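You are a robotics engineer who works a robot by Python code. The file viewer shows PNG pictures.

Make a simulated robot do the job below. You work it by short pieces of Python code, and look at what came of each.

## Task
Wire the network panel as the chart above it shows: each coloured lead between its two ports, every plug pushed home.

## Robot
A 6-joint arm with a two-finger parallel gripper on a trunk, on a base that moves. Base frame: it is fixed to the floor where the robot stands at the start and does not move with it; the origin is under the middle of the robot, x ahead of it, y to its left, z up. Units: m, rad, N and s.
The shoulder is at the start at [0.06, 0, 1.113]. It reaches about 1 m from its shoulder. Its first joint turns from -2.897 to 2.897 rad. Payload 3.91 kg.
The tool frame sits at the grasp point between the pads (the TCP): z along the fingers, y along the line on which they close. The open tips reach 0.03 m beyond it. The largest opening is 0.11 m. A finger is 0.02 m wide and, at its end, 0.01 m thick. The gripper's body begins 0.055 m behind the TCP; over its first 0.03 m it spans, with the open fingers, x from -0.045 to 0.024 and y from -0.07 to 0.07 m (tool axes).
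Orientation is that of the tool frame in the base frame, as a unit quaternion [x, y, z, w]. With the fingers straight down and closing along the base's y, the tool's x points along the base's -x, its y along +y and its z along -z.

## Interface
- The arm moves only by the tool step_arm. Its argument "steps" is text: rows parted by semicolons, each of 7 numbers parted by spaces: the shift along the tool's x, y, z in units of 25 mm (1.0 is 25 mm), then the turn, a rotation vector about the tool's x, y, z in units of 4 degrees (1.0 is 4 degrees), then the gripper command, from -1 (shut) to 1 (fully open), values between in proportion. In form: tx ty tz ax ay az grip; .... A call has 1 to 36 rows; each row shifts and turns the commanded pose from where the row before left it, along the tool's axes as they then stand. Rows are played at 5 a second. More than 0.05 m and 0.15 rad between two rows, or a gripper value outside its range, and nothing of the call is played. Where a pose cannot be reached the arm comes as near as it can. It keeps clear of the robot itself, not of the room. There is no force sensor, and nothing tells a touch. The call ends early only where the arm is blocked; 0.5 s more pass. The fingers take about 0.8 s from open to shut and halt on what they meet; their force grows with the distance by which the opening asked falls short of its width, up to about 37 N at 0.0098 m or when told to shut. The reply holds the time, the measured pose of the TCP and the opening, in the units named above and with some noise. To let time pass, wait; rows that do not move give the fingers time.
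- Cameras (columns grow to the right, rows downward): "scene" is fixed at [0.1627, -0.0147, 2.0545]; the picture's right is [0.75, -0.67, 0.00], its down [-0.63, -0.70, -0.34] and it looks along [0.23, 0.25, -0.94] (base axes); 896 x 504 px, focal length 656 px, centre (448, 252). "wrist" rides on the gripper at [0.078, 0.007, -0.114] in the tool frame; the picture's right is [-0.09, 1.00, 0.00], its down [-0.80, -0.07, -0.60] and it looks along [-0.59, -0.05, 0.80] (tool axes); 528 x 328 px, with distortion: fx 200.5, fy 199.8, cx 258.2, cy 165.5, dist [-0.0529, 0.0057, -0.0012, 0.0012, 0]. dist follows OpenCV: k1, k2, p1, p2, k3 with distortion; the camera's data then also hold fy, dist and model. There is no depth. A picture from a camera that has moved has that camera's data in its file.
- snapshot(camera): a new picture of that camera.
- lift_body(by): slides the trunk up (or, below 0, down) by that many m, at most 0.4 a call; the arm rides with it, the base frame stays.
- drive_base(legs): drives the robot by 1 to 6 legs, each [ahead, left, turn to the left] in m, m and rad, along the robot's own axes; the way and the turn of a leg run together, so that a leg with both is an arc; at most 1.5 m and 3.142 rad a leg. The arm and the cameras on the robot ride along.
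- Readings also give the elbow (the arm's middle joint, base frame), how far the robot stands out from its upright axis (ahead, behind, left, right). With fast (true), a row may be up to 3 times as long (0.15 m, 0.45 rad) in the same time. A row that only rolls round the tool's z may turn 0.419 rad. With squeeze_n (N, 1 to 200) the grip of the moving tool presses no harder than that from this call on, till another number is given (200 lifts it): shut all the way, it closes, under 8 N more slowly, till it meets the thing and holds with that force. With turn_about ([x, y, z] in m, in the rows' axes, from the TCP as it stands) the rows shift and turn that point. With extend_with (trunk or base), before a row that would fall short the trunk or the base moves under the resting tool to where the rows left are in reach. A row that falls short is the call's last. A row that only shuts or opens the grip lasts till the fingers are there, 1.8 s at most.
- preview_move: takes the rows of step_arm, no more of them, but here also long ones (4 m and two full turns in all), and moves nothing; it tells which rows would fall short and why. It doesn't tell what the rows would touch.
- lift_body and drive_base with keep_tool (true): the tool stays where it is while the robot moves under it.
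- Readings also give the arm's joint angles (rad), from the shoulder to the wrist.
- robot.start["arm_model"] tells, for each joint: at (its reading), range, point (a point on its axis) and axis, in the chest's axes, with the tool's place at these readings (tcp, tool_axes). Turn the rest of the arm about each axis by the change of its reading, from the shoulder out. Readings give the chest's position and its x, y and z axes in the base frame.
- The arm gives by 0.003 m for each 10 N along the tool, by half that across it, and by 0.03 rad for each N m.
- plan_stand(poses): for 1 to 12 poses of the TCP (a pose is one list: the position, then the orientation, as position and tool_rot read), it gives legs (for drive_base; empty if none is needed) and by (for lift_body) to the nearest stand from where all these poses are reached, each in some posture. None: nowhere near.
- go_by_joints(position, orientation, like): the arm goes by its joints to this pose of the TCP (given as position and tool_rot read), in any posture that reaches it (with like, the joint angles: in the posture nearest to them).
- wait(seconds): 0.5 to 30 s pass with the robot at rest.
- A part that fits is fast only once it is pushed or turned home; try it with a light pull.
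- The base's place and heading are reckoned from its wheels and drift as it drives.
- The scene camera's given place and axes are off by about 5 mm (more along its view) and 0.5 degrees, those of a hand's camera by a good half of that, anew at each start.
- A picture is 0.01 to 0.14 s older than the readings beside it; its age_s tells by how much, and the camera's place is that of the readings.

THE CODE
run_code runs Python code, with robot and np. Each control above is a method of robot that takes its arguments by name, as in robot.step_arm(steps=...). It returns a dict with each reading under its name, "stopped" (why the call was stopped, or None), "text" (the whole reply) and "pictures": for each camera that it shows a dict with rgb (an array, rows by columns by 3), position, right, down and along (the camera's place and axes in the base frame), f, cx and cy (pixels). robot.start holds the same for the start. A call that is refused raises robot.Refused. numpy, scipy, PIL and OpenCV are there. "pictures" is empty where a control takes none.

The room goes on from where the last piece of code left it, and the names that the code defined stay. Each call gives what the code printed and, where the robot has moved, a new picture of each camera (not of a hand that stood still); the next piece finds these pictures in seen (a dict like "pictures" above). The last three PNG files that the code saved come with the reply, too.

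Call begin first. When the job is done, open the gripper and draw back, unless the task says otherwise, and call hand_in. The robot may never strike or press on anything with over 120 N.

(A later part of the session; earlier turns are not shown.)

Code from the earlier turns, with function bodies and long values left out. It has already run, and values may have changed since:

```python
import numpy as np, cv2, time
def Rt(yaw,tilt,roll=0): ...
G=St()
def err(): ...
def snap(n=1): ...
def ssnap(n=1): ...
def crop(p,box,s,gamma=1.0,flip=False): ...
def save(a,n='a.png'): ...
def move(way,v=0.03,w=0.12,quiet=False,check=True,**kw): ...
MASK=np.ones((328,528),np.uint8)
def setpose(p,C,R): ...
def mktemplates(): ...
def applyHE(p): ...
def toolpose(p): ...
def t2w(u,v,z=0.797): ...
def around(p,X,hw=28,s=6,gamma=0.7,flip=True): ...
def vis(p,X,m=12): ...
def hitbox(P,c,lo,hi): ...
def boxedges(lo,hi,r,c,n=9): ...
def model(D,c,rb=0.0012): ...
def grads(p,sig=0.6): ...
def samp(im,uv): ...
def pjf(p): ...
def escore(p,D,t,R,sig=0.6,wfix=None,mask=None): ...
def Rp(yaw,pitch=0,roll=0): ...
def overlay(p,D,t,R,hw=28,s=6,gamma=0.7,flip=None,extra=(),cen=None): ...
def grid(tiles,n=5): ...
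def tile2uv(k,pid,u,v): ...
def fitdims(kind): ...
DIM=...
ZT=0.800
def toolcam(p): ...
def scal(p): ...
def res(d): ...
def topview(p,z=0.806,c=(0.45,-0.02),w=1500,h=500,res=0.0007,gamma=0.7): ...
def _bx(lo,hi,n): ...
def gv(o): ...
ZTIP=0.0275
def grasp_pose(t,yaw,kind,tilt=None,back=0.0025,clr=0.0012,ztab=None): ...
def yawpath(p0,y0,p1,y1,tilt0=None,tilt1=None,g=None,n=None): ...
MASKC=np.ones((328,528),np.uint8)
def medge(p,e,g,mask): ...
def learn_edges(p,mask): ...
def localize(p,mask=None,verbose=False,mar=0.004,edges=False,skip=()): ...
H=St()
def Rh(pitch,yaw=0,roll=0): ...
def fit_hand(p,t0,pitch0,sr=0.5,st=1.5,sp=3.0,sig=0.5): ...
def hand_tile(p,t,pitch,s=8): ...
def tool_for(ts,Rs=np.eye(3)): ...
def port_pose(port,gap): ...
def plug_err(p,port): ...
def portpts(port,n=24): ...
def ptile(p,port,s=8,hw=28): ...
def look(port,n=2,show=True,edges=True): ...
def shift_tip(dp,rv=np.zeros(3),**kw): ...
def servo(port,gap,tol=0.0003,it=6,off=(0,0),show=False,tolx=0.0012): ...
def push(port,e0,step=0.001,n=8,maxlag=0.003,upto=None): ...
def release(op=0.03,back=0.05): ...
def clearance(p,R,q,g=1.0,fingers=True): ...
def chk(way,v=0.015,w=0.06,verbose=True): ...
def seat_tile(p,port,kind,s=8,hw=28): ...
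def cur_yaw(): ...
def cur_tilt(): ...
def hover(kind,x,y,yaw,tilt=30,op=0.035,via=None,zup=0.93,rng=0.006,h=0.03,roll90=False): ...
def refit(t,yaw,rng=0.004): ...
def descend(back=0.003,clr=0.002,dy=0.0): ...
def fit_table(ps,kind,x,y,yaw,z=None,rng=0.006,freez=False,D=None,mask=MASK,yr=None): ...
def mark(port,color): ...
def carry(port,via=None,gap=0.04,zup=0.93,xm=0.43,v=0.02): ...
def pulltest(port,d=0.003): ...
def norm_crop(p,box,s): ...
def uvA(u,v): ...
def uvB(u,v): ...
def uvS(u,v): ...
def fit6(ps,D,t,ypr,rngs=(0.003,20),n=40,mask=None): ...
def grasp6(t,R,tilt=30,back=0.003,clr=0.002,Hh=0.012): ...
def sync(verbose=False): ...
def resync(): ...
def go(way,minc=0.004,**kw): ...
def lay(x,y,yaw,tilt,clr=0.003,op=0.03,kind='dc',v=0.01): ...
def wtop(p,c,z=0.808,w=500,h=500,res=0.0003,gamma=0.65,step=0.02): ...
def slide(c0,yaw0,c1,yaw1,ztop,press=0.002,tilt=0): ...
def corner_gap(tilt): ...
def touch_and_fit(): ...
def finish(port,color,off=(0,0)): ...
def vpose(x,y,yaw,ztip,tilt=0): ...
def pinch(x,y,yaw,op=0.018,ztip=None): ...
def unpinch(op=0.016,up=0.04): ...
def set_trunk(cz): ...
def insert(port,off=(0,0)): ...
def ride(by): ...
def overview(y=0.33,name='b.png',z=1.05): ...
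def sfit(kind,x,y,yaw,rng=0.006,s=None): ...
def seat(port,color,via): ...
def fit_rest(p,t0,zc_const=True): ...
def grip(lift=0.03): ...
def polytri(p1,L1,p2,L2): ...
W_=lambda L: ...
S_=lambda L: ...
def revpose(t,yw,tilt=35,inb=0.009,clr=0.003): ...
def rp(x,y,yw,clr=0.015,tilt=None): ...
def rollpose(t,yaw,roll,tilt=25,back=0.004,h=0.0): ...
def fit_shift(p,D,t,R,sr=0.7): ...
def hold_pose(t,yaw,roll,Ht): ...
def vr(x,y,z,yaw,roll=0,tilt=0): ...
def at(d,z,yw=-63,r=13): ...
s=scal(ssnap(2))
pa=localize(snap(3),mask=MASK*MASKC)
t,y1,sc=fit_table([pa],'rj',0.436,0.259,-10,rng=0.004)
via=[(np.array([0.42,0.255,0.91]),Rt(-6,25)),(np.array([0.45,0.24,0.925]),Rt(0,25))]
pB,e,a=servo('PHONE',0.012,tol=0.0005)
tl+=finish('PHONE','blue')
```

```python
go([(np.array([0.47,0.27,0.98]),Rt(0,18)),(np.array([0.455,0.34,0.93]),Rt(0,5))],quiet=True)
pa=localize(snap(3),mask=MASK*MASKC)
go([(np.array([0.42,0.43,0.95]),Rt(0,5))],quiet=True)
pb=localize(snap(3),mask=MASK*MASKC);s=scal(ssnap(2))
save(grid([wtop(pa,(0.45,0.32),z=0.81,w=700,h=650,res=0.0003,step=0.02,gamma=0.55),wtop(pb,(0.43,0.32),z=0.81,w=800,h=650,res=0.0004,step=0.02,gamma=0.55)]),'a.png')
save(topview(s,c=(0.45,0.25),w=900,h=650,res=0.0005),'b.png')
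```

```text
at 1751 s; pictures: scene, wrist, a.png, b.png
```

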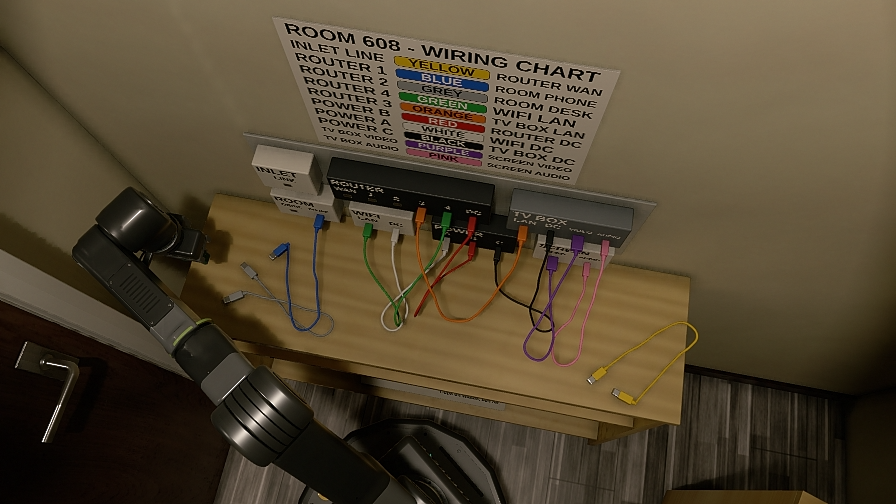

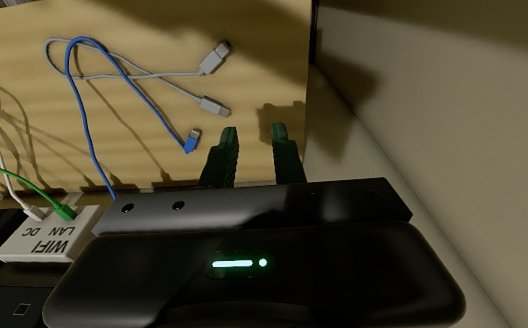

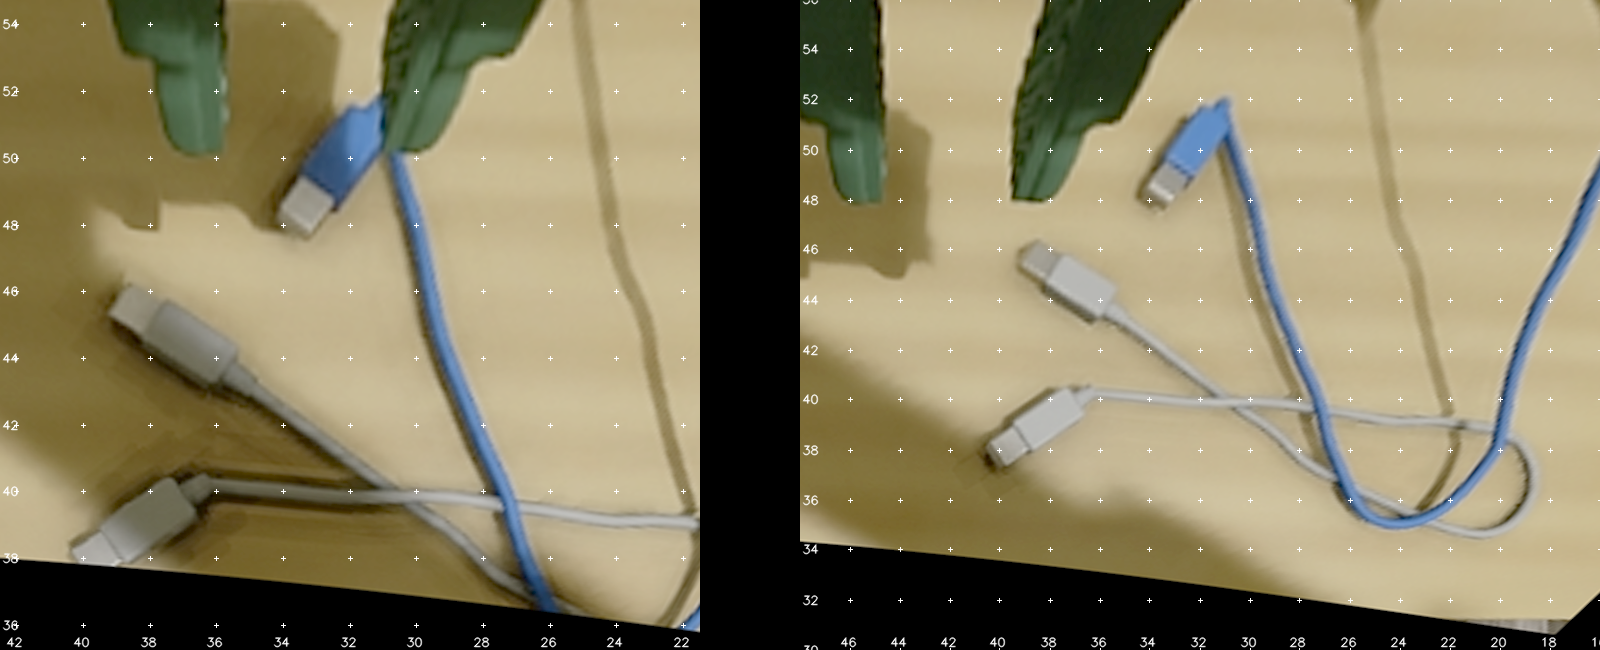

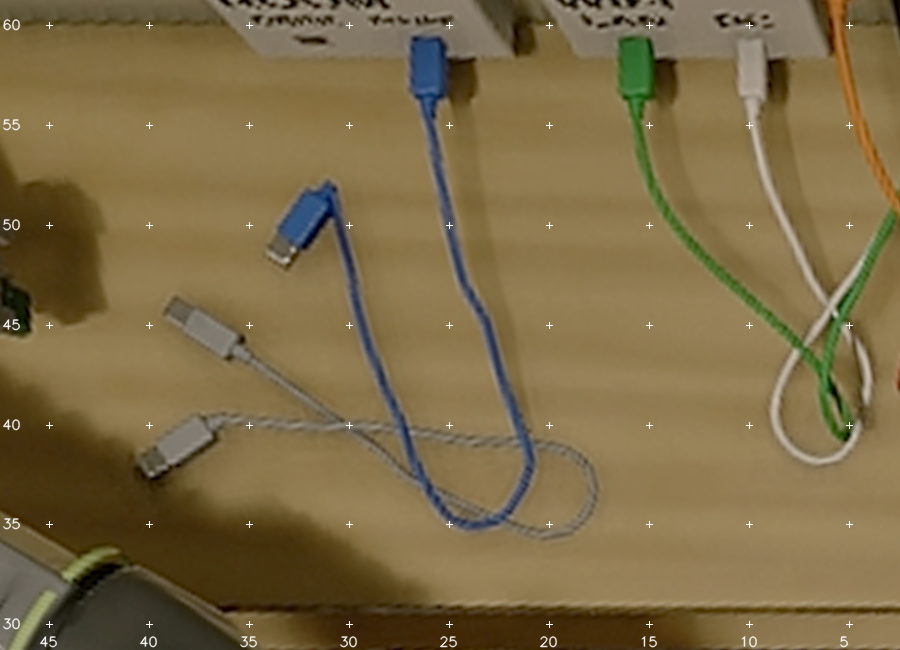

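```python
t,y1,sc=fit_table([pa,pb],'rj',0.489,0.329,148,rng=0.004);print(t,y1,sc)
t6,a6,sc=fit6([pa,pb,s],DIM['rj'],t,(y1,0,0),rngs=(0.001,6));print(t6,a6,sc)
save(grid([overlay(q,DIM['rj'],t6,Rp(*a6),30,8) for q in (pa,pb)]),'a.png')
def gpose(x,y,yaw,tilt,inb=0.004,clr=0.002):
    # fingertip centre inb behind the shoulder, lowest corner clr over the table
    R=Rt(yaw,tilt);c=np.array([x,y,ZT+clr+0.01*abs(np.sin(np.radians(tilt)))])-Rp(yaw)[:,0]*inb
    return c-R[:,2]*ZTIP,R
print(ZTIP)
for tl_ in (-12,-18,-24):
    g0=gpose(t[0],t[1],y1,tl_)
    way=yawpath(G.cp.copy(),0,np.array([0.42,0.40,0.95]),y1,5,-5,gv(0.022),n=22)+[(g0[0]+[0,0,0.03],g0[1]),g0]
    chk(way)
chk([g0,gpose(0.46,0.325,125,-18),gpose(0.44,0.32,90,-5),gpose(0.45,0.32,50,15),gpose(0.475,0.325,20,25),gpose(0.52,0.355,15,25)]) if False else None
```

```text
[0.491  0.3298 0.806 ] 145.3007984097943 0.2375638769395444
[0.492  0.3295 0.8053] [142.9526  -6.1251  -5.6021] 0.3194434073293129
0.0275
clear 0.004 boxes -3 sv 0.123 qmin [-1.67  0.61  0.    0.84 -0.22  1.27 -1.61] qmax [-1.52  0.67  0.    1.2   0.    1.68  0.97] 
clear 0.006 table 9 sv 0.123 qmin [-1.67  0.61  0.    0.84 -0.33  1.24 -1.55] qmax [-1.56  0.66  0.    1.24  0.    1.68  0.97] 
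clear 0.006 table 9 sv 0.123 qmin [-1.67  0.61  0.    0.84 -0.45  1.23 -1.53] qmax [-1.59  0.67  0.    1.28  0.    1.68  0.97] 
at 1751 s; pictures: a.png
```

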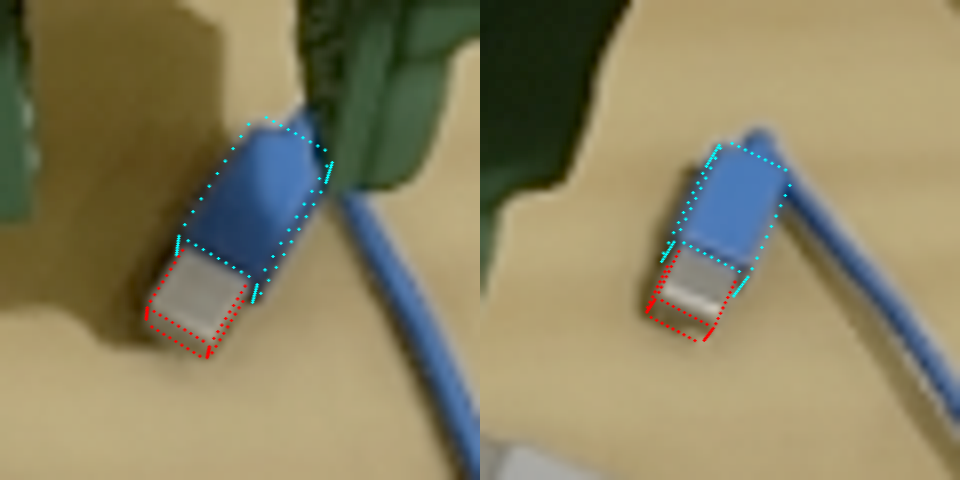

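```python
def gpose(x,y,yaw,tilt,inb=0.003,zc=0.0066):
    R=Rt(yaw,tilt);c=np.array([x,y,ZT+zc])-Rp(yaw)[:,0]*inb
    return c-R[:,2]*ZTIP,R
yB=143.5;tB=np.array([0.4915,0.3296,0.806])
g0=gpose(tB[0],tB[1],yB,-20)
way=yawpath(G.cp.copy(),0,np.array([0.42,0.40,0.95]),yB,5,-5,gv(0.022),n=22)+[(g0[0]+[0,0,0.04],g0[1]),(g0[0]+[0,0,0.018],g0[1])]
path=[gpose(0.465,0.32,125,-20),gpose(0.445,0.307,90,-8),gpose(0.452,0.31,55,10),gpose(0.48,0.325,25,24),gpose(0.515,0.355,15,25)]
chk(way+[g0]+path)
go(way,quiet=True)
p=localize(snap(3),mask=MASK*MASKC)
t8,sc=fit_shift(p,DIM['rj'],t6,Rp(*a6));print(t8,sc,toolpose(p)[0]-G.p,G.p-G.cp)
tp,tR=toolpose(p);print(tR.T@(t8-tp))
save(grid([overlay(p,DIM['rj'],t8,Rp(*a6),40,8)]),'a.png')
```

```text
clear 0.006 table 19 sv 0.102 qmin [-1.67  0.48  0.    0.84 -0.37  0.76 -1.51] qmax [-1.46  0.67  0.    1.54  0.03  1.68  0.97] 
[0.4914 0.3298 0.8056] 0.27186061746686485 [0.0003 0.0008 0.0006] [-0.0016 -0.0045 -0.0001]
[-0.0107 -0.0037  0.0443]
at 1758 s; pictures: scene, wrist, a.png
```

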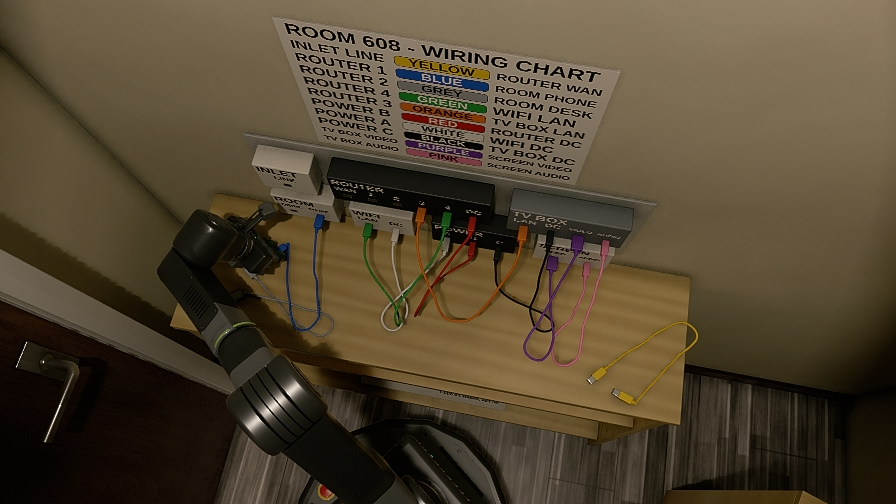

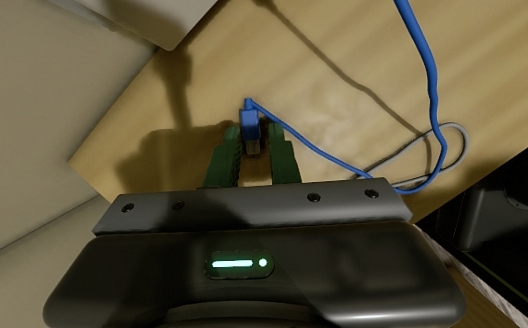

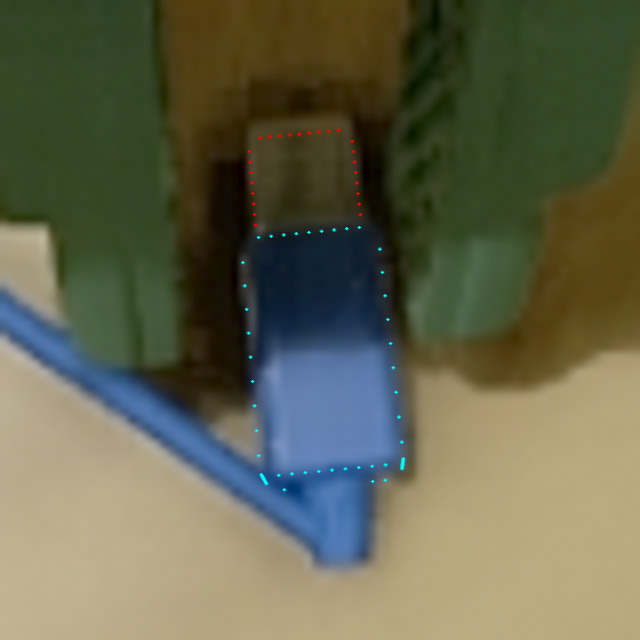

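```python
move([(G.cp+G.cR[:,1]*(-0.003),G.cR)],v=0.003)
p=applyHE(snap(2));tp,tR=toolpose(p);t8,sc=fit_shift(p,DIM['rj'],tp+tR@np.array([-0.0107,-0.0005,0.0443]),Rp(*a6));it=tR.T@(t8-tp);print(it,sc)
move([(G.cp+G.cR[:,1]*it[1]*0.7+[0,0,-0.008],G.cR)],v=0.003)
move([(G.cp+[0,0,-0.010],G.cR)],v=0.003)
p1=applyHE(snap(1))
move([(G.cp,G.cR,-1.0)]+[(G.cp,G.cR)]*6,check=False,squeeze_n=6)
p2=applyHE(snap(1));print(G.open)
save(grid([crop(q,(205,80,305,175),6,0.6,True) for q in (p1,p2)]),'a.png')
```

```text
at [0.4863 0.3336 0.8491] err [-1.72 -2.17 -1.35] [ 0.39 -0.06 -0.21] open 0.0218
[-0.0127  0.0004  0.0433] 0.25538439551367775
at [0.4876 0.3339 0.8415] err [-0.33 -1.63 -0.95] [ 0.39 -0.06 -0.21] open 0.0218
at [0.4875 0.3347 0.8318] err [-0.45 -0.79 -0.65] [ 0.39 -0.06 -0.21] open 0.0218
at [0.4876 0.3353 0.8317] err [-0.31 -0.27 -0.75] [-0.03  0.11  0.29] open 0.0148
0.0148
at 1765 s; pictures: scene, wrist, a.png
```

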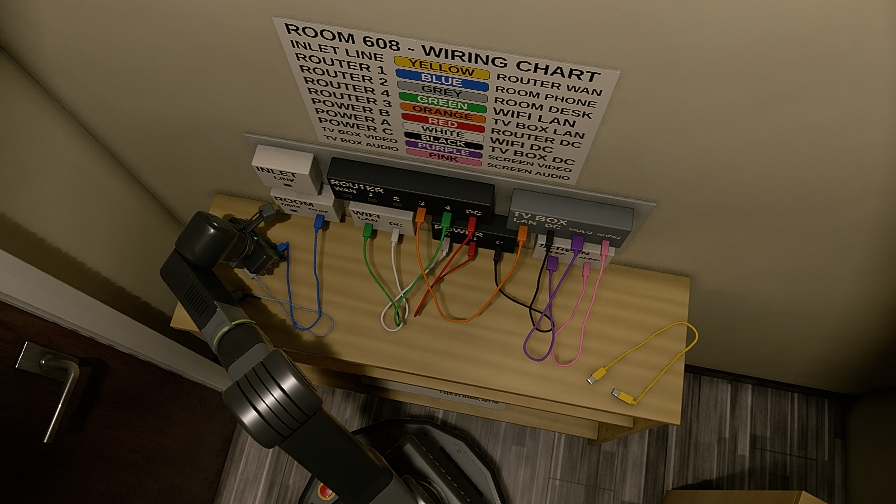

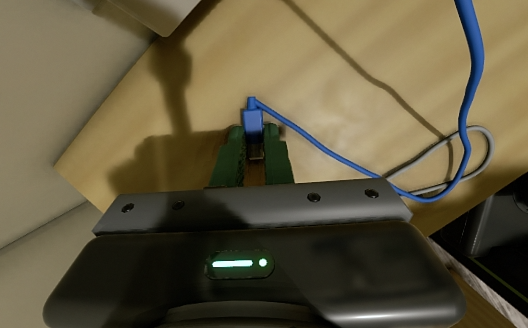

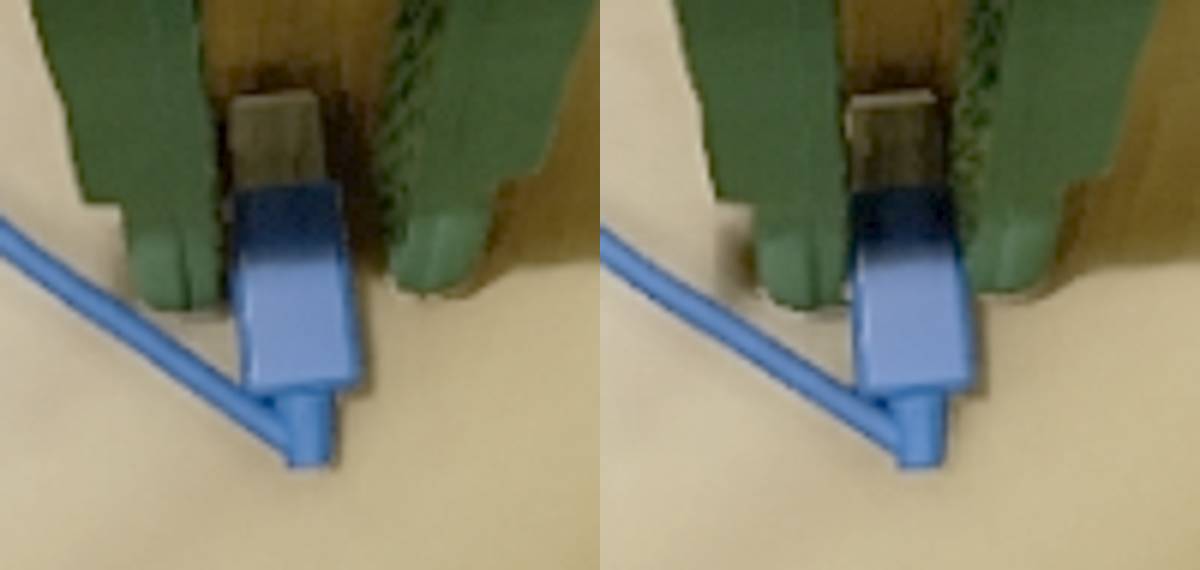

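```python
tl=[]
for i,wp in enumerate(path[:4]):
    go([wp],v=0.005,w=0.06,minc=0.001,quiet=True)
    q=applyHE(snap(1));tl.append(crop(q,(205,80,305,175),4.5,0.6,True));print(G.open,np.round(err()[0],1))
save(grid(tl),'a.png')
```

```text
0.0149 [ 1.1 -0.6 -0.5]
0.0149 [0.3 0.7 0.4]
0.0149 [0.9 1.3 0.4]
0.0149 [-0.8 -0.  -0.8]
at 1776 s; pictures: scene, wrist, a.png
```

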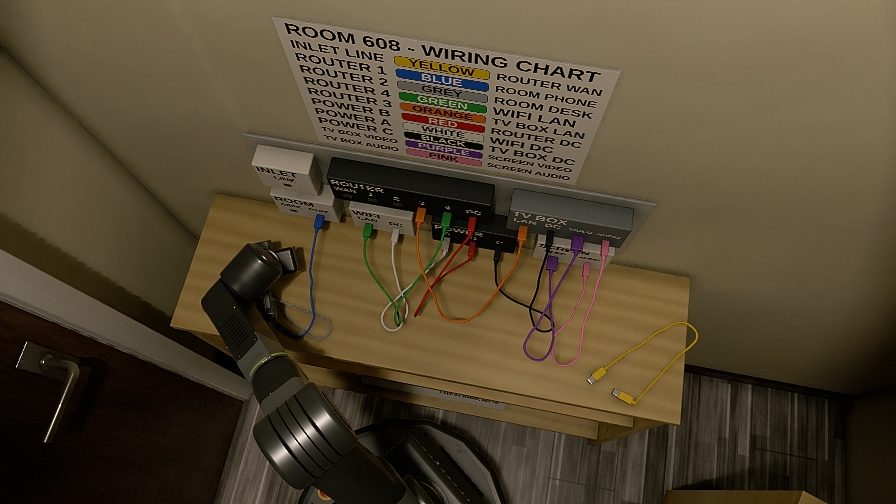

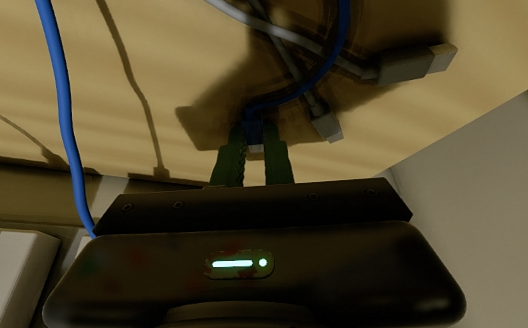

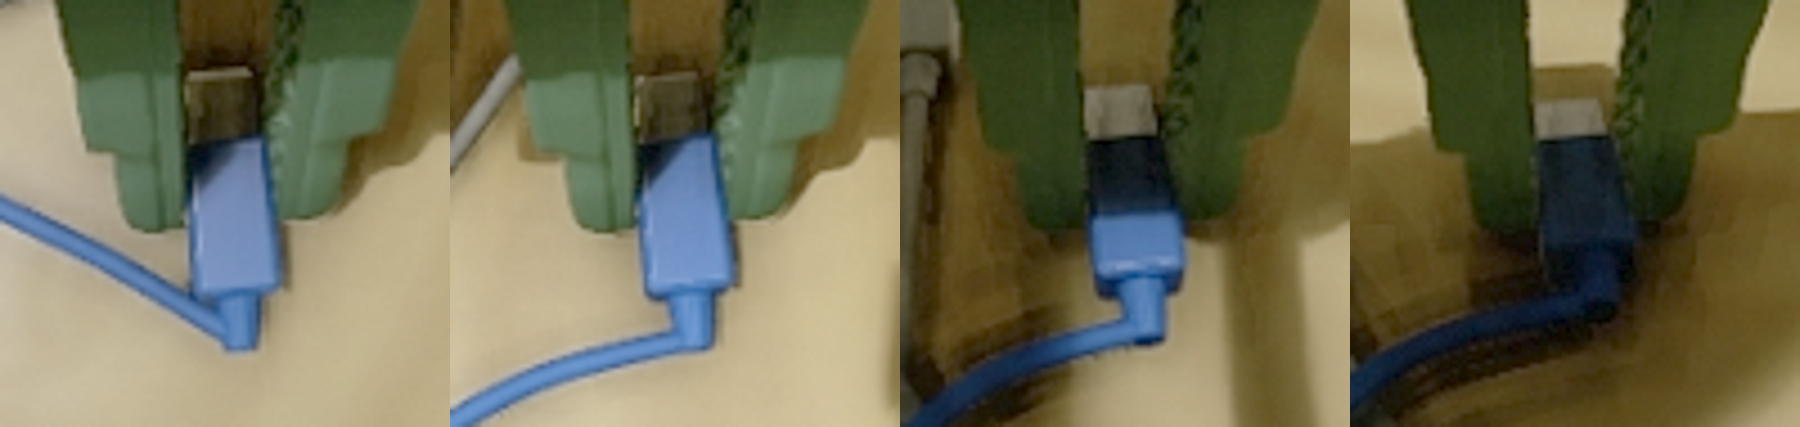

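```python
H.kind='rj';H.D=DIM['rj'];H.tilt=25
go([gpose(0.50,0.34,20,25,zc=0.0072)],v=0.005,w=0.06,minc=0.001,quiet=True)
move([(G.cp,G.cR,gv(0.0185))]+[(G.cp,G.cR)]*5,check=False,squeeze_n=200)
p=localize(snap(3),mask=MASK*MASKC);tp,tR=toolpose(p)
t1,y1,sc=fit_table([p],'rj',0.50,0.34,20,rng=0.006);print(t1,y1,sc,'in tool',tR.T@(t1-tp),(tp+tR@[0.01,0,ZTIP])[2])
save(grid([overlay(p,DIM['rj'],t1,Rp(y1),35,9)]),'a.png')
```

```text
at [0.486  0.3368 0.8323] err [-0.29  1.73  0.2 ] [ 0.02 -0.19 -0.03] open 0.0185
[0.4982 0.3423 0.806 ] 31.28027824518124 0.2328734751276823 in tool [-0.0018  0.0017  0.0284] 0.8017960087295133
at 1779 s; pictures: scene, wrist, a.png
```

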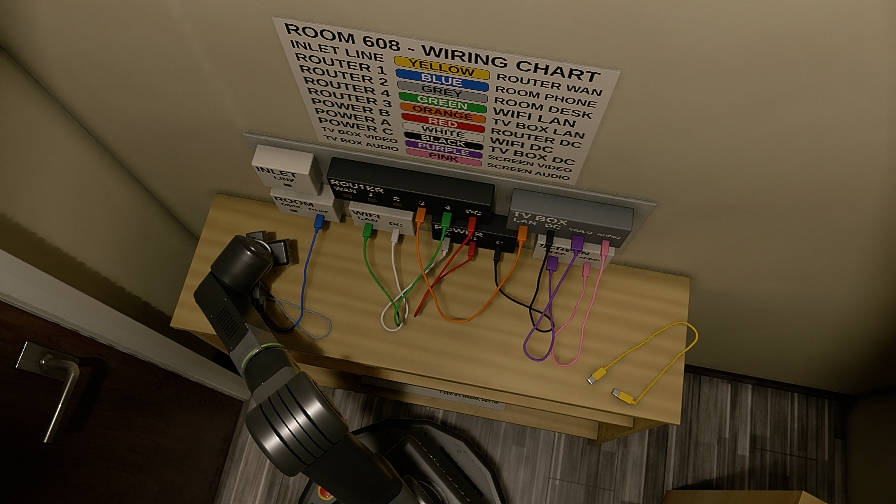

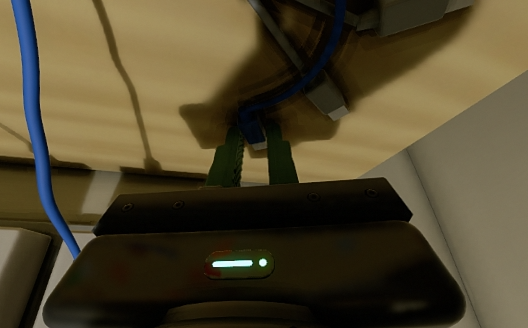

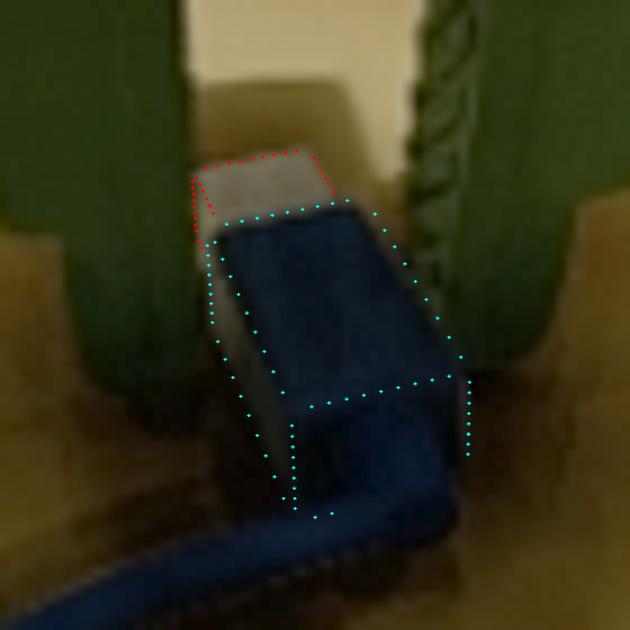

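```python
d=Rp(20)[:,0]
move([(G.cp-d*0.0115,G.cR)],v=0.003,check=False)
p=localize(snap(3),mask=MASK*MASKC);tp,tR=toolpose(p)
t1,y1,sc=fit_table([p],'rj',t1[0],t1[1],y1,rng=0.004);print(t1,y1,sc,'in tool',tR.T@(t1-tp),(tp+tR@[0.01,0,ZTIP])[2])
save(grid([overlay(p,DIM['rj'],t1,Rp(y1),35,9)]),'a.png')
```

```text
at [0.4748 0.3322 0.8315] err [-0.75  1.09 -0.6 ] [ 0.02 -0.19 -0.03] open 0.0185
[0.4986 0.3418 0.806 ] 24.992546197380427 0.22118996116598863 in tool [-0.0136  0.0022  0.0336] 0.8013793228645926
at 1781 s; pictures: scene, wrist, a.png
```

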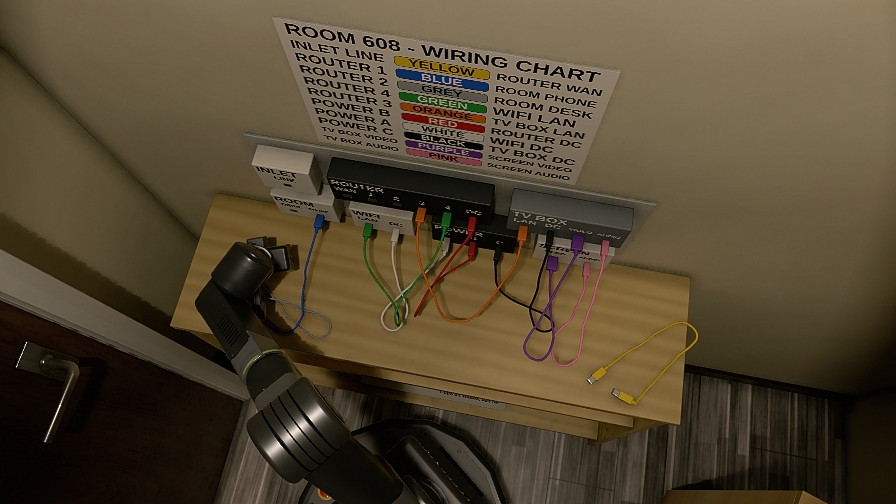

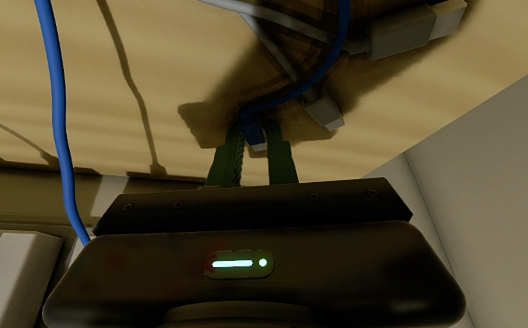

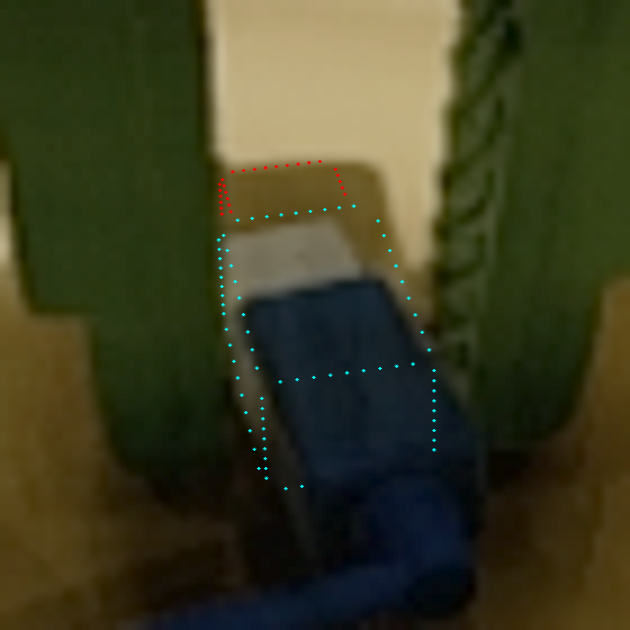

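```python
move([(G.cp+[0,0,0.001],G.cR,gv(0.024))]+[(G.cp+[0,0,0.001],G.cR)]*3+[(G.cp+[0,0,0.001],G.cR,gv(0.03))]+[(G.cp+[0,0,0.001],G.cR)]*3,check=False)
go([(G.cp+[0,0,0.02]-d*0.005,G.cR)],v=0.006,minc=0.001)
p=localize(snap(3),mask=MASK*MASKC);tp,tR=toolpose(p)
save(grid([wtop(p,(0.46,0.33),z=0.808,w=600,h=600,res=0.0002,step=0.01,gamma=0.55),crop(p,(180,40,380,180),4,0.6,True)]),'a.png')
```

```text
at [0.475  0.3308 0.8322] err [-0.54 -0.31 -0.9 ] [ 0.03 -0.3  -0.14] open 0.0298
at [0.4715 0.3309 0.8512] err [ 0.72  1.47 -1.9 ] [ 0.   -0.3  -0.04] open 0.0297
at 1785 s; pictures: scene, wrist, a.png
```

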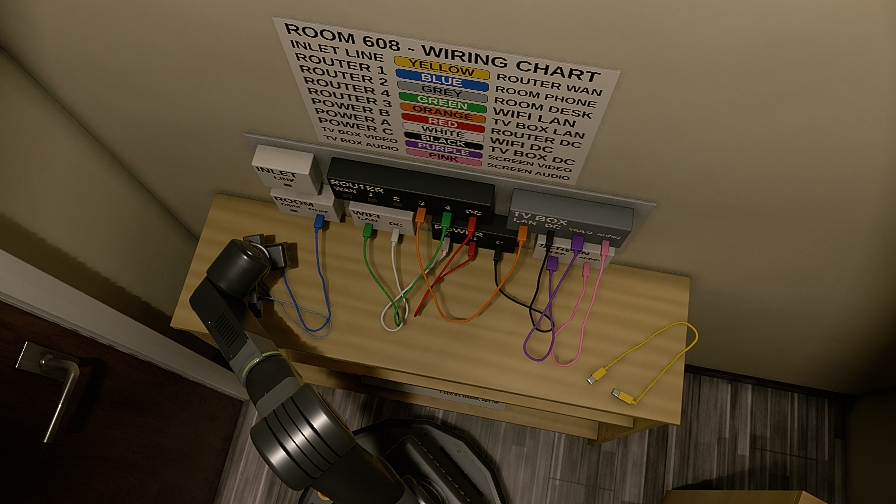

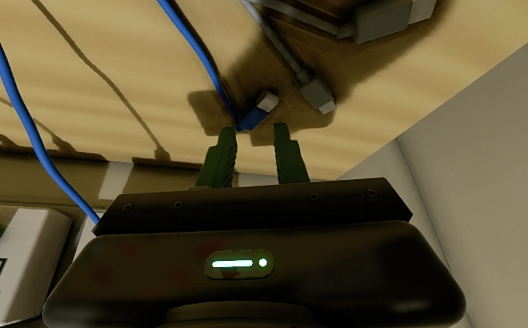

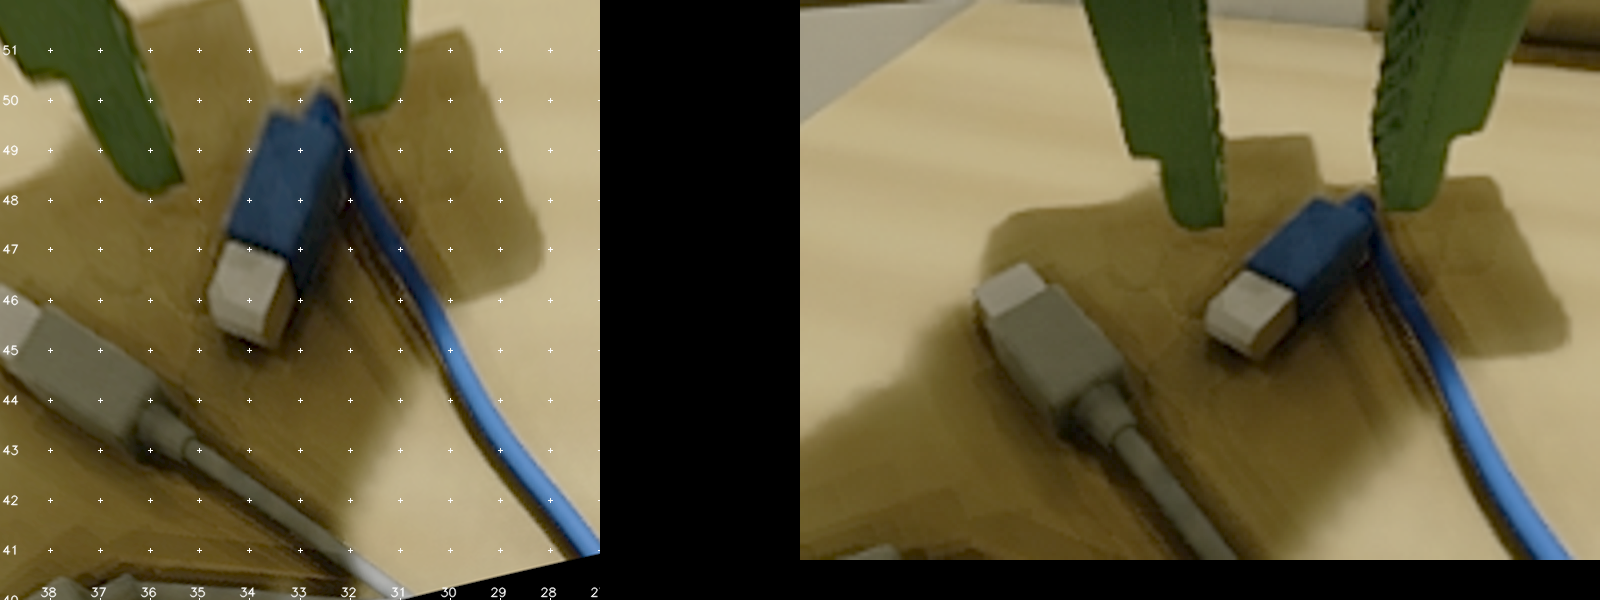

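```python
pa=p
go([(np.array([0.44,0.37,0.92]),Rt(20,8))],quiet=True)
pb=localize(snap(3),mask=MASK*MASKC)
res=[]
for r0 in (0,45,90,-45):
    t6,a6,sc=fit6([pa,pb],DIM['rj'],np.array([0.469,0.337,0.807]),(160,0,r0),rngs=(0.003,15));print(t6,a6,sc);res.append((sc,t6,a6))
sc,t6,a6=max(res,key=lambda r:r[0])
save(grid([overlay(q,DIM['rj'],t6,Rp(*a6),35,8) for q in (pa,pb)]),'a.png')
```

```text
[0.4682 0.3379 0.806 ] [158.541    0.5254  -3.2779] 0.2592423555574557
[0.4668 0.3383 0.8111] [154.1774  -4.5002  53.2479] 0.2529513672376033
[0.4667 0.3383 0.8111] [154.1189  -4.8739  53.3294] 0.2528831865098563
[0.4682 0.3379 0.806 ] [158.5722   0.7658  -3.1876] 0.25920973681963383
at 1787 s; pictures: scene, wrist, a.png
```

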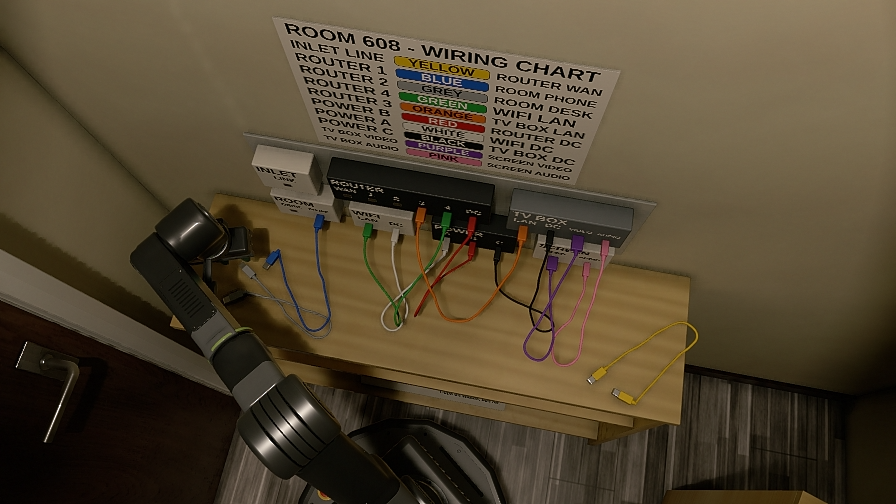

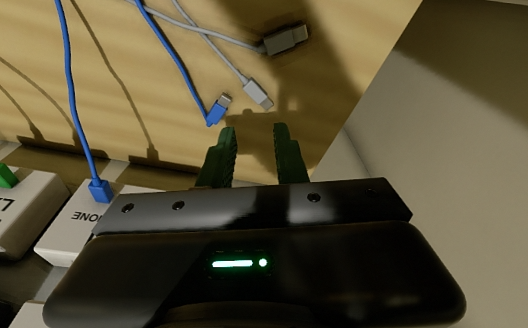

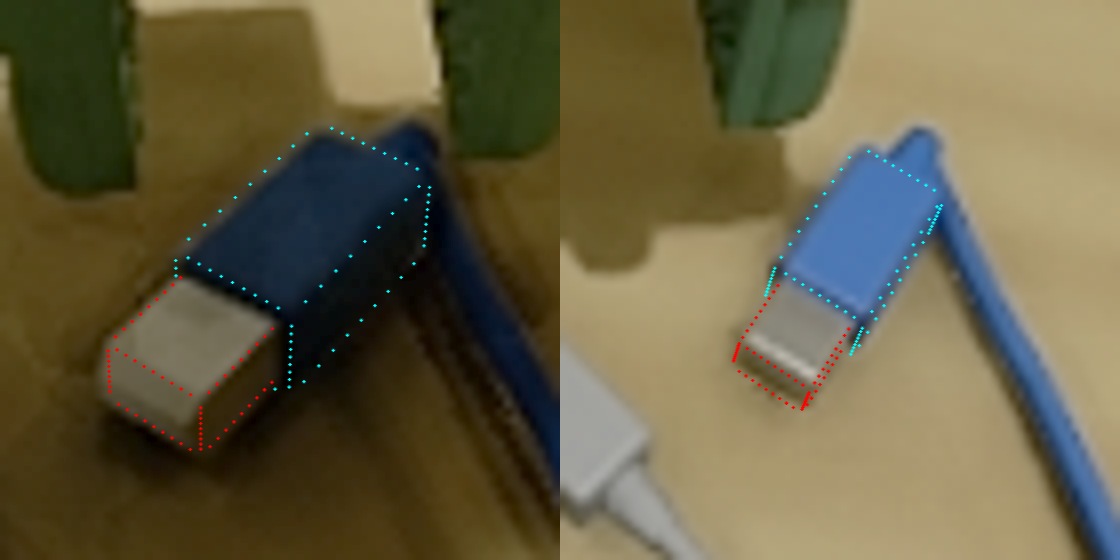

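```python
yB=158.5;tB=np.array([0.4682,0.3379,0.806]);a6=np.array([158.5,0.5,-3])
g0=gpose(tB[0],tB[1],yB,-16,inb=0.005,zc=0.006)
way=yawpath(G.cp.copy(),20,np.array([0.42,0.38,0.93]),yB,8,-5,gv(0.021),n=22)+[(g0[0]+[0,0,0.04],g0[1]),(g0[0]+[0,0,0.018],g0[1])]
path=[gpose(0.46,0.322,125,-18,0.005),gpose(0.45,0.315,90,-8,0.005),gpose(0.465,0.325,55,10,0.005),gpose(0.495,0.35,28,24,0.005),gpose(0.527,0.372,22,25,0.005,0.0072)]
chk(way+[g0]+path)
go(way,quiet=True)
move([(G.cp,G.cR)]*3,check=False,quiet=True)
p=localize(snap(3),mask=MASK*MASKC)
t8,sc=fit_shift(p,DIM['rj'],tB,Rp(*a6));print(t8,sc,toolpose(p)[0]-G.p,G.p-G.cp)
tp,tR=toolpose(p);it=tR.T@(t8-tp);want=g0[1].T@(tB-g0[0]-[0,0,0.018]);print(it,want)
save(grid([overlay(p,DIM['rj'],t8,Rp(*a6),40,8)]),'a.png')
```

```text
clear 0.006 table 19 sv 0.106 qmin [-1.63  0.53  0.    0.99 -0.31  0.78 -1.77] qmax [-1.46  0.66  0.    1.46  0.03  1.57  0.66] 
[0.4663 0.3382 0.8066] 0.25822651036099564 [-0.0019  0.0006 -0.0007] [ 0.0002 -0.0014 -0.0023]
[-0.0093 -0.001   0.0397] [-0.0098  0.      0.0434]
at 1794 s; pictures: scene, wrist, a.png
```

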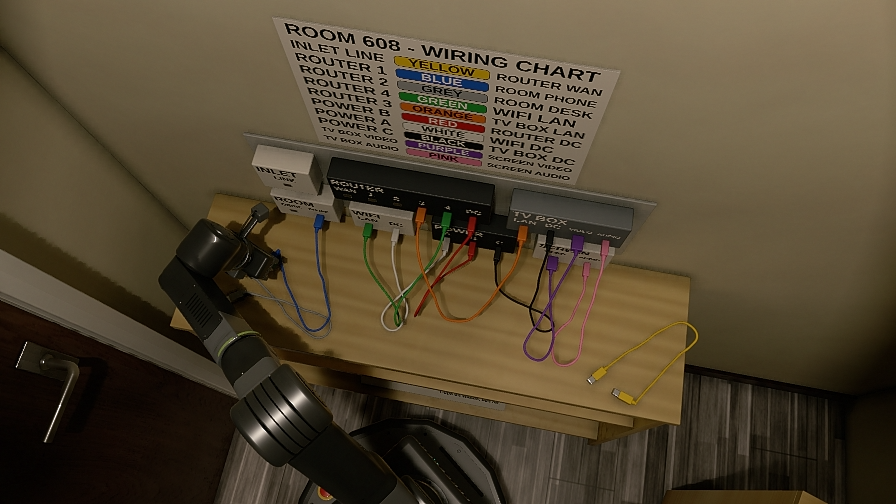

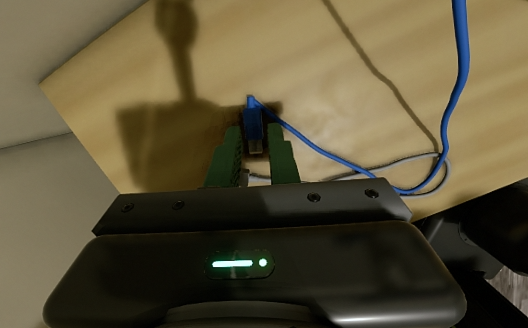

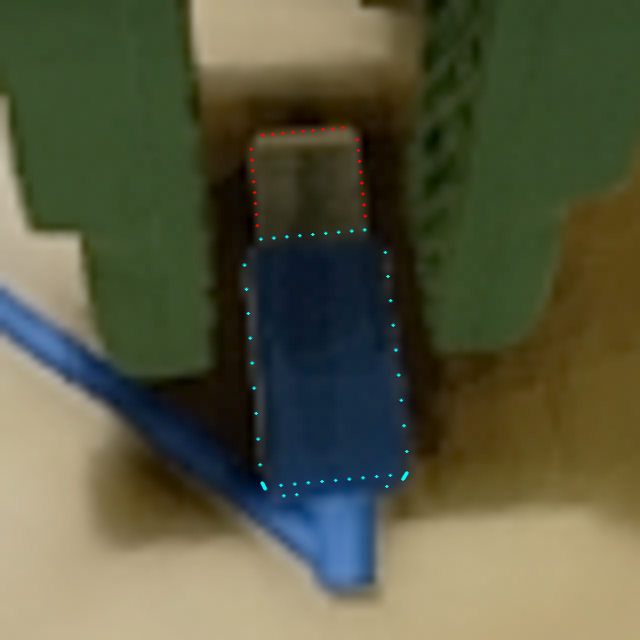

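```python
move([(G.cp+G.cR[:,1]*(-0.0007)+[0,0,-0.008],G.cR)],v=0.003)
move([(G.cp+[0,0,-0.009],G.cR)],v=0.003)
p1=applyHE(snap(1))
move([(G.cp,G.cR,-1.0)]+[(G.cp,G.cR)]*6,check=False,squeeze_n=6)
p2=applyHE(snap(1));print(G.open)
tl=[crop(q,(205,80,305,175),3,0.6,True) for q in (p1,p2)]
assert 0.0138<G.open<0.0155
for i,wp in enumerate(path):
    go([wp],v=0.005,w=0.06,minc=0.001,quiet=True)
    if i>=2:
        q=applyHE(snap(1));tl.append(crop(q,(205,80,305,175),3,0.6,True));print(G.open,np.round(err()[0],1))
save(grid(tl),'a.png')
```

```text
at [0.4677 0.3386 0.8401] err [ 1.61 -0.76 -2.2 ] [ 0.04 -0.04  0.16] open 0.0208
at [0.4658 0.3366 0.833 ] err [-0.25 -2.74 -0.3 ] [ 0.13 -0.09  0.17] open 0.0208
at [0.4659 0.3367 0.8332] err [-0.19 -2.66 -0.1 ] [ 0.31 -0.04  0.06] open 0.0146
0.0146
0.0146 [1.  0.1 1. ]
0.0146 [-0.1 -0.6  0.7]
0.0146 [-1.1 -1.8 -0.1]
at 1813 s; pictures: scene, wrist, a.png
```

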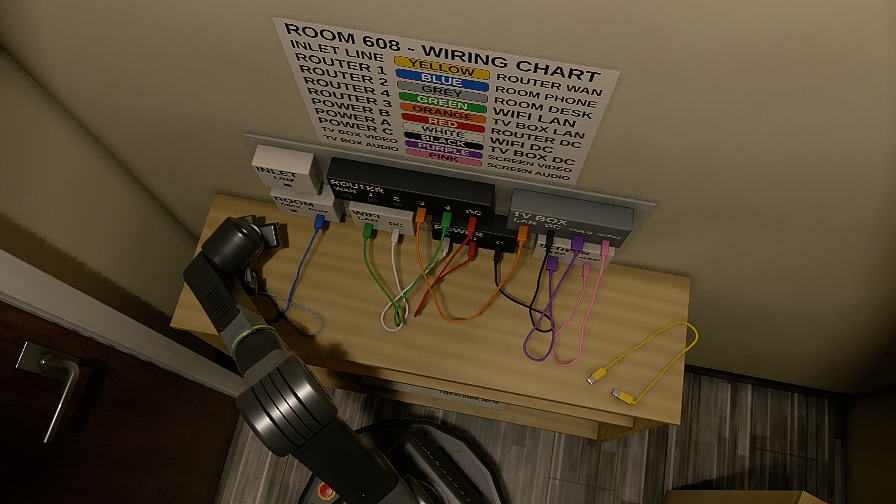

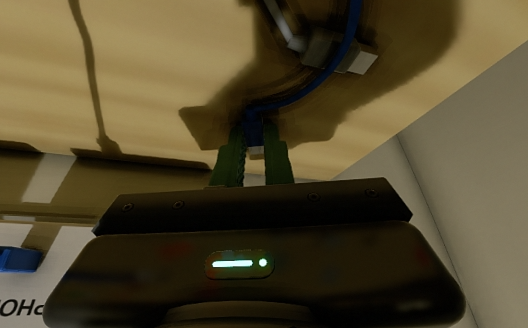

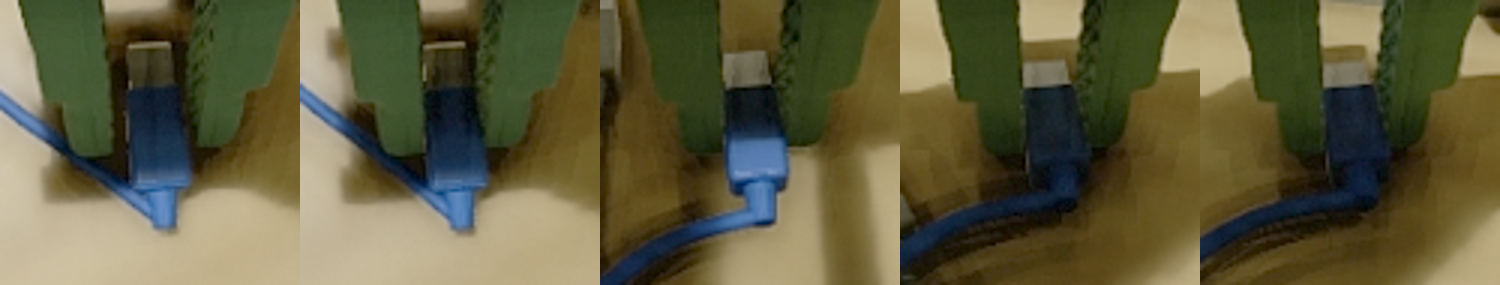

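```python
zc=(G.cp+G.cR@[0.01,0,ZTIP])[2];print(zc)
move([(G.cp+[0,0,ZT-0.0005-zc],G.cR)],v=0.002,check=False)
move([(G.cp+[0,0,0.001],G.cR)],v=0.002,check=False)
p=applyHE(snap(3));tp,tR=toolpose(p);zc=(tp+tR@[0.01,0,ZTIP])[2]
t0=tp+tR@np.array([-0.0035,0,0.029])
t1,y1,sc=fit_table([p],'rj',t0[0],t0[1],cur_yaw(),z=zc-corner_gap(25)+0.006,rng=0.004);it=tR.T@(t1-tp);print(zc,it,y1,sc)
tl=[overlay(p,H.D,t1,Rp(y1),28,9)]
move([(G.cp,G.cR,-1.0)]+[(G.cp,G.cR)]*4,check=False,squeeze_n=200)
pb=applyHE(snap(3));it[1]=-0.0001;r=fit_hand(pb,it,0,sr=0.4);print(G.open,r)
move([(G.cp+[-0.005,0,0.03],G.cR)],v=0.008)
pc=applyHE(snap(3));r2=fit_hand(pc,r[0],r[1],sr=0.4);print(G.open,r2)
tl.append(hand_tile(pc,r2[0],r2[1],9))
save(grid(tl),'a.png')
```

```text
0.8028981092916524
at [0.512  0.3658 0.8323] err [0.42 0.16 3.65] [ 0.35  0.02 -0.03] open 0.0146
at [0.5121 0.3659 0.8323] err [0.48 0.24 2.65] [0.23 0.17 0.  ] open 0.0146
0.8025294122010007 [-0.0061  0.0003  0.0309] 22.628439190847068 0.20783286651598168
at [0.5122 0.3657 0.8322] err [ 0.66 -0.02  2.55] [0.23 0.17 0.  ] open 0.0136
0.0136 (array([-0.0061,  0.    ,  0.0304]), np.float64(3.455349774900135), np.float64(0.21580725517890892), array([-0.0501,  0.1436,  0.4172,  1.7277]))
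at [0.505  0.3651 0.8601] err [-1.61 -0.59  0.45] [0.23 0.17 0.  ] open 0.0136
0.0136 (array([-0.006 , -0.0002,  0.0301]), np.float64(5.400283025329765), np.float64(0.2646868913107933), array([-0.0116, -0.2137,  0.4048,  0.9725]))
at 1818 s; pictures: scene, wrist, a.png
```

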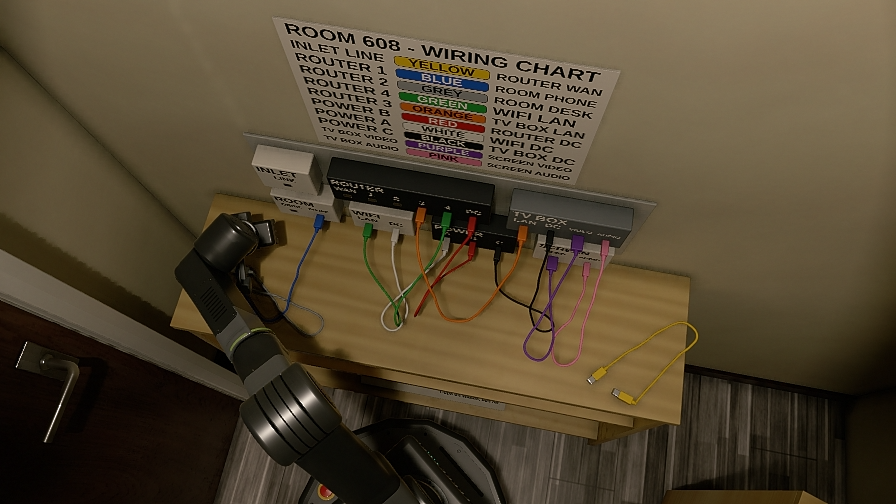

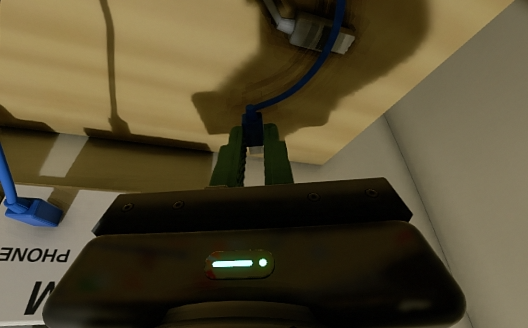

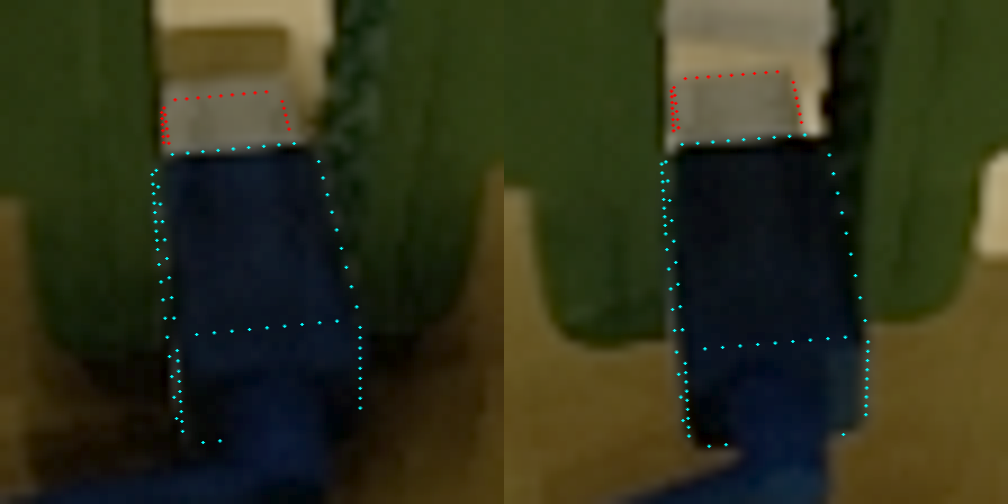

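```python
r3=fit_hand(pc,np.array([-0.0045,-0.0001,0.0275]),7,sr=3,sp=10);print(r3)
r3=fit_hand(pc,np.array([-0.006,-0.0001,0.030]),7,sr=3,sp=10);print(r3)
```

```text
(array([-0.0056, -0.0001,  0.0293]), np.float64(7.095199240204767), np.float64(0.26531843567289576), array([ 2.1681,  0.1318, -0.0348,  0.0476]))
(array([-0.0063, -0.0002,  0.0305]), np.float64(7.760379335030075), np.float64(0.26726631653141825), array([ 0.6842, -0.0368,  0.1327,  0.3802]))
at 1818 s; pictures: none, as the robot has not moved
```

```python
H.t=np.array([-0.005,-0.0001,0.0283]);H.pitch=7.3;H.tilt=25
via=[(np.array([0.47,0.35,0.93]),Rt(15,22)),(np.array([0.45,0.30,1.02]),Rt(5,20)),(np.array([0.46,0.2,1.06]),Rt(0,18)),(np.array([0.475,0.13,1.055]),Rt(0,18))]
chk(via+[port_pose('R1',0.04),port_pose('R1',-0.004)])
go(via[:2],v=0.01,quiet=True)
s=scal(ssnap(1))
tl=[carry('R1',via=via[2:],v=0.012)]
save(grid(tl+[crop(s,(200,200,400,360),3,0.6)]),'a.png')
```

```text
clear 0.003 boxes 9 sv 0.118 qmin [-1.58  0.19  0.    1.11 -0.27  0.92  0.49] qmax [-1.13  0.56  0.    1.3  -0.15  1.51  0.84] 
loc 11 0 rms 0.59 [0.69 0.38 1.08] [ 0.03  0.01 -0.  ]
['LINE', 'lTLAN', 'DESK', 'lDESK', 'lPA', 't0', 't7', 't8', 't11', 't13', 't15'] 24
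in hand 0.0136 [-0.0052  0.      0.0283] pitch 7.1 score 0.254 change [ 0.07  0.11 -0.19 -0.08]
at 1828 s; pictures: scene, wrist, a.png
```

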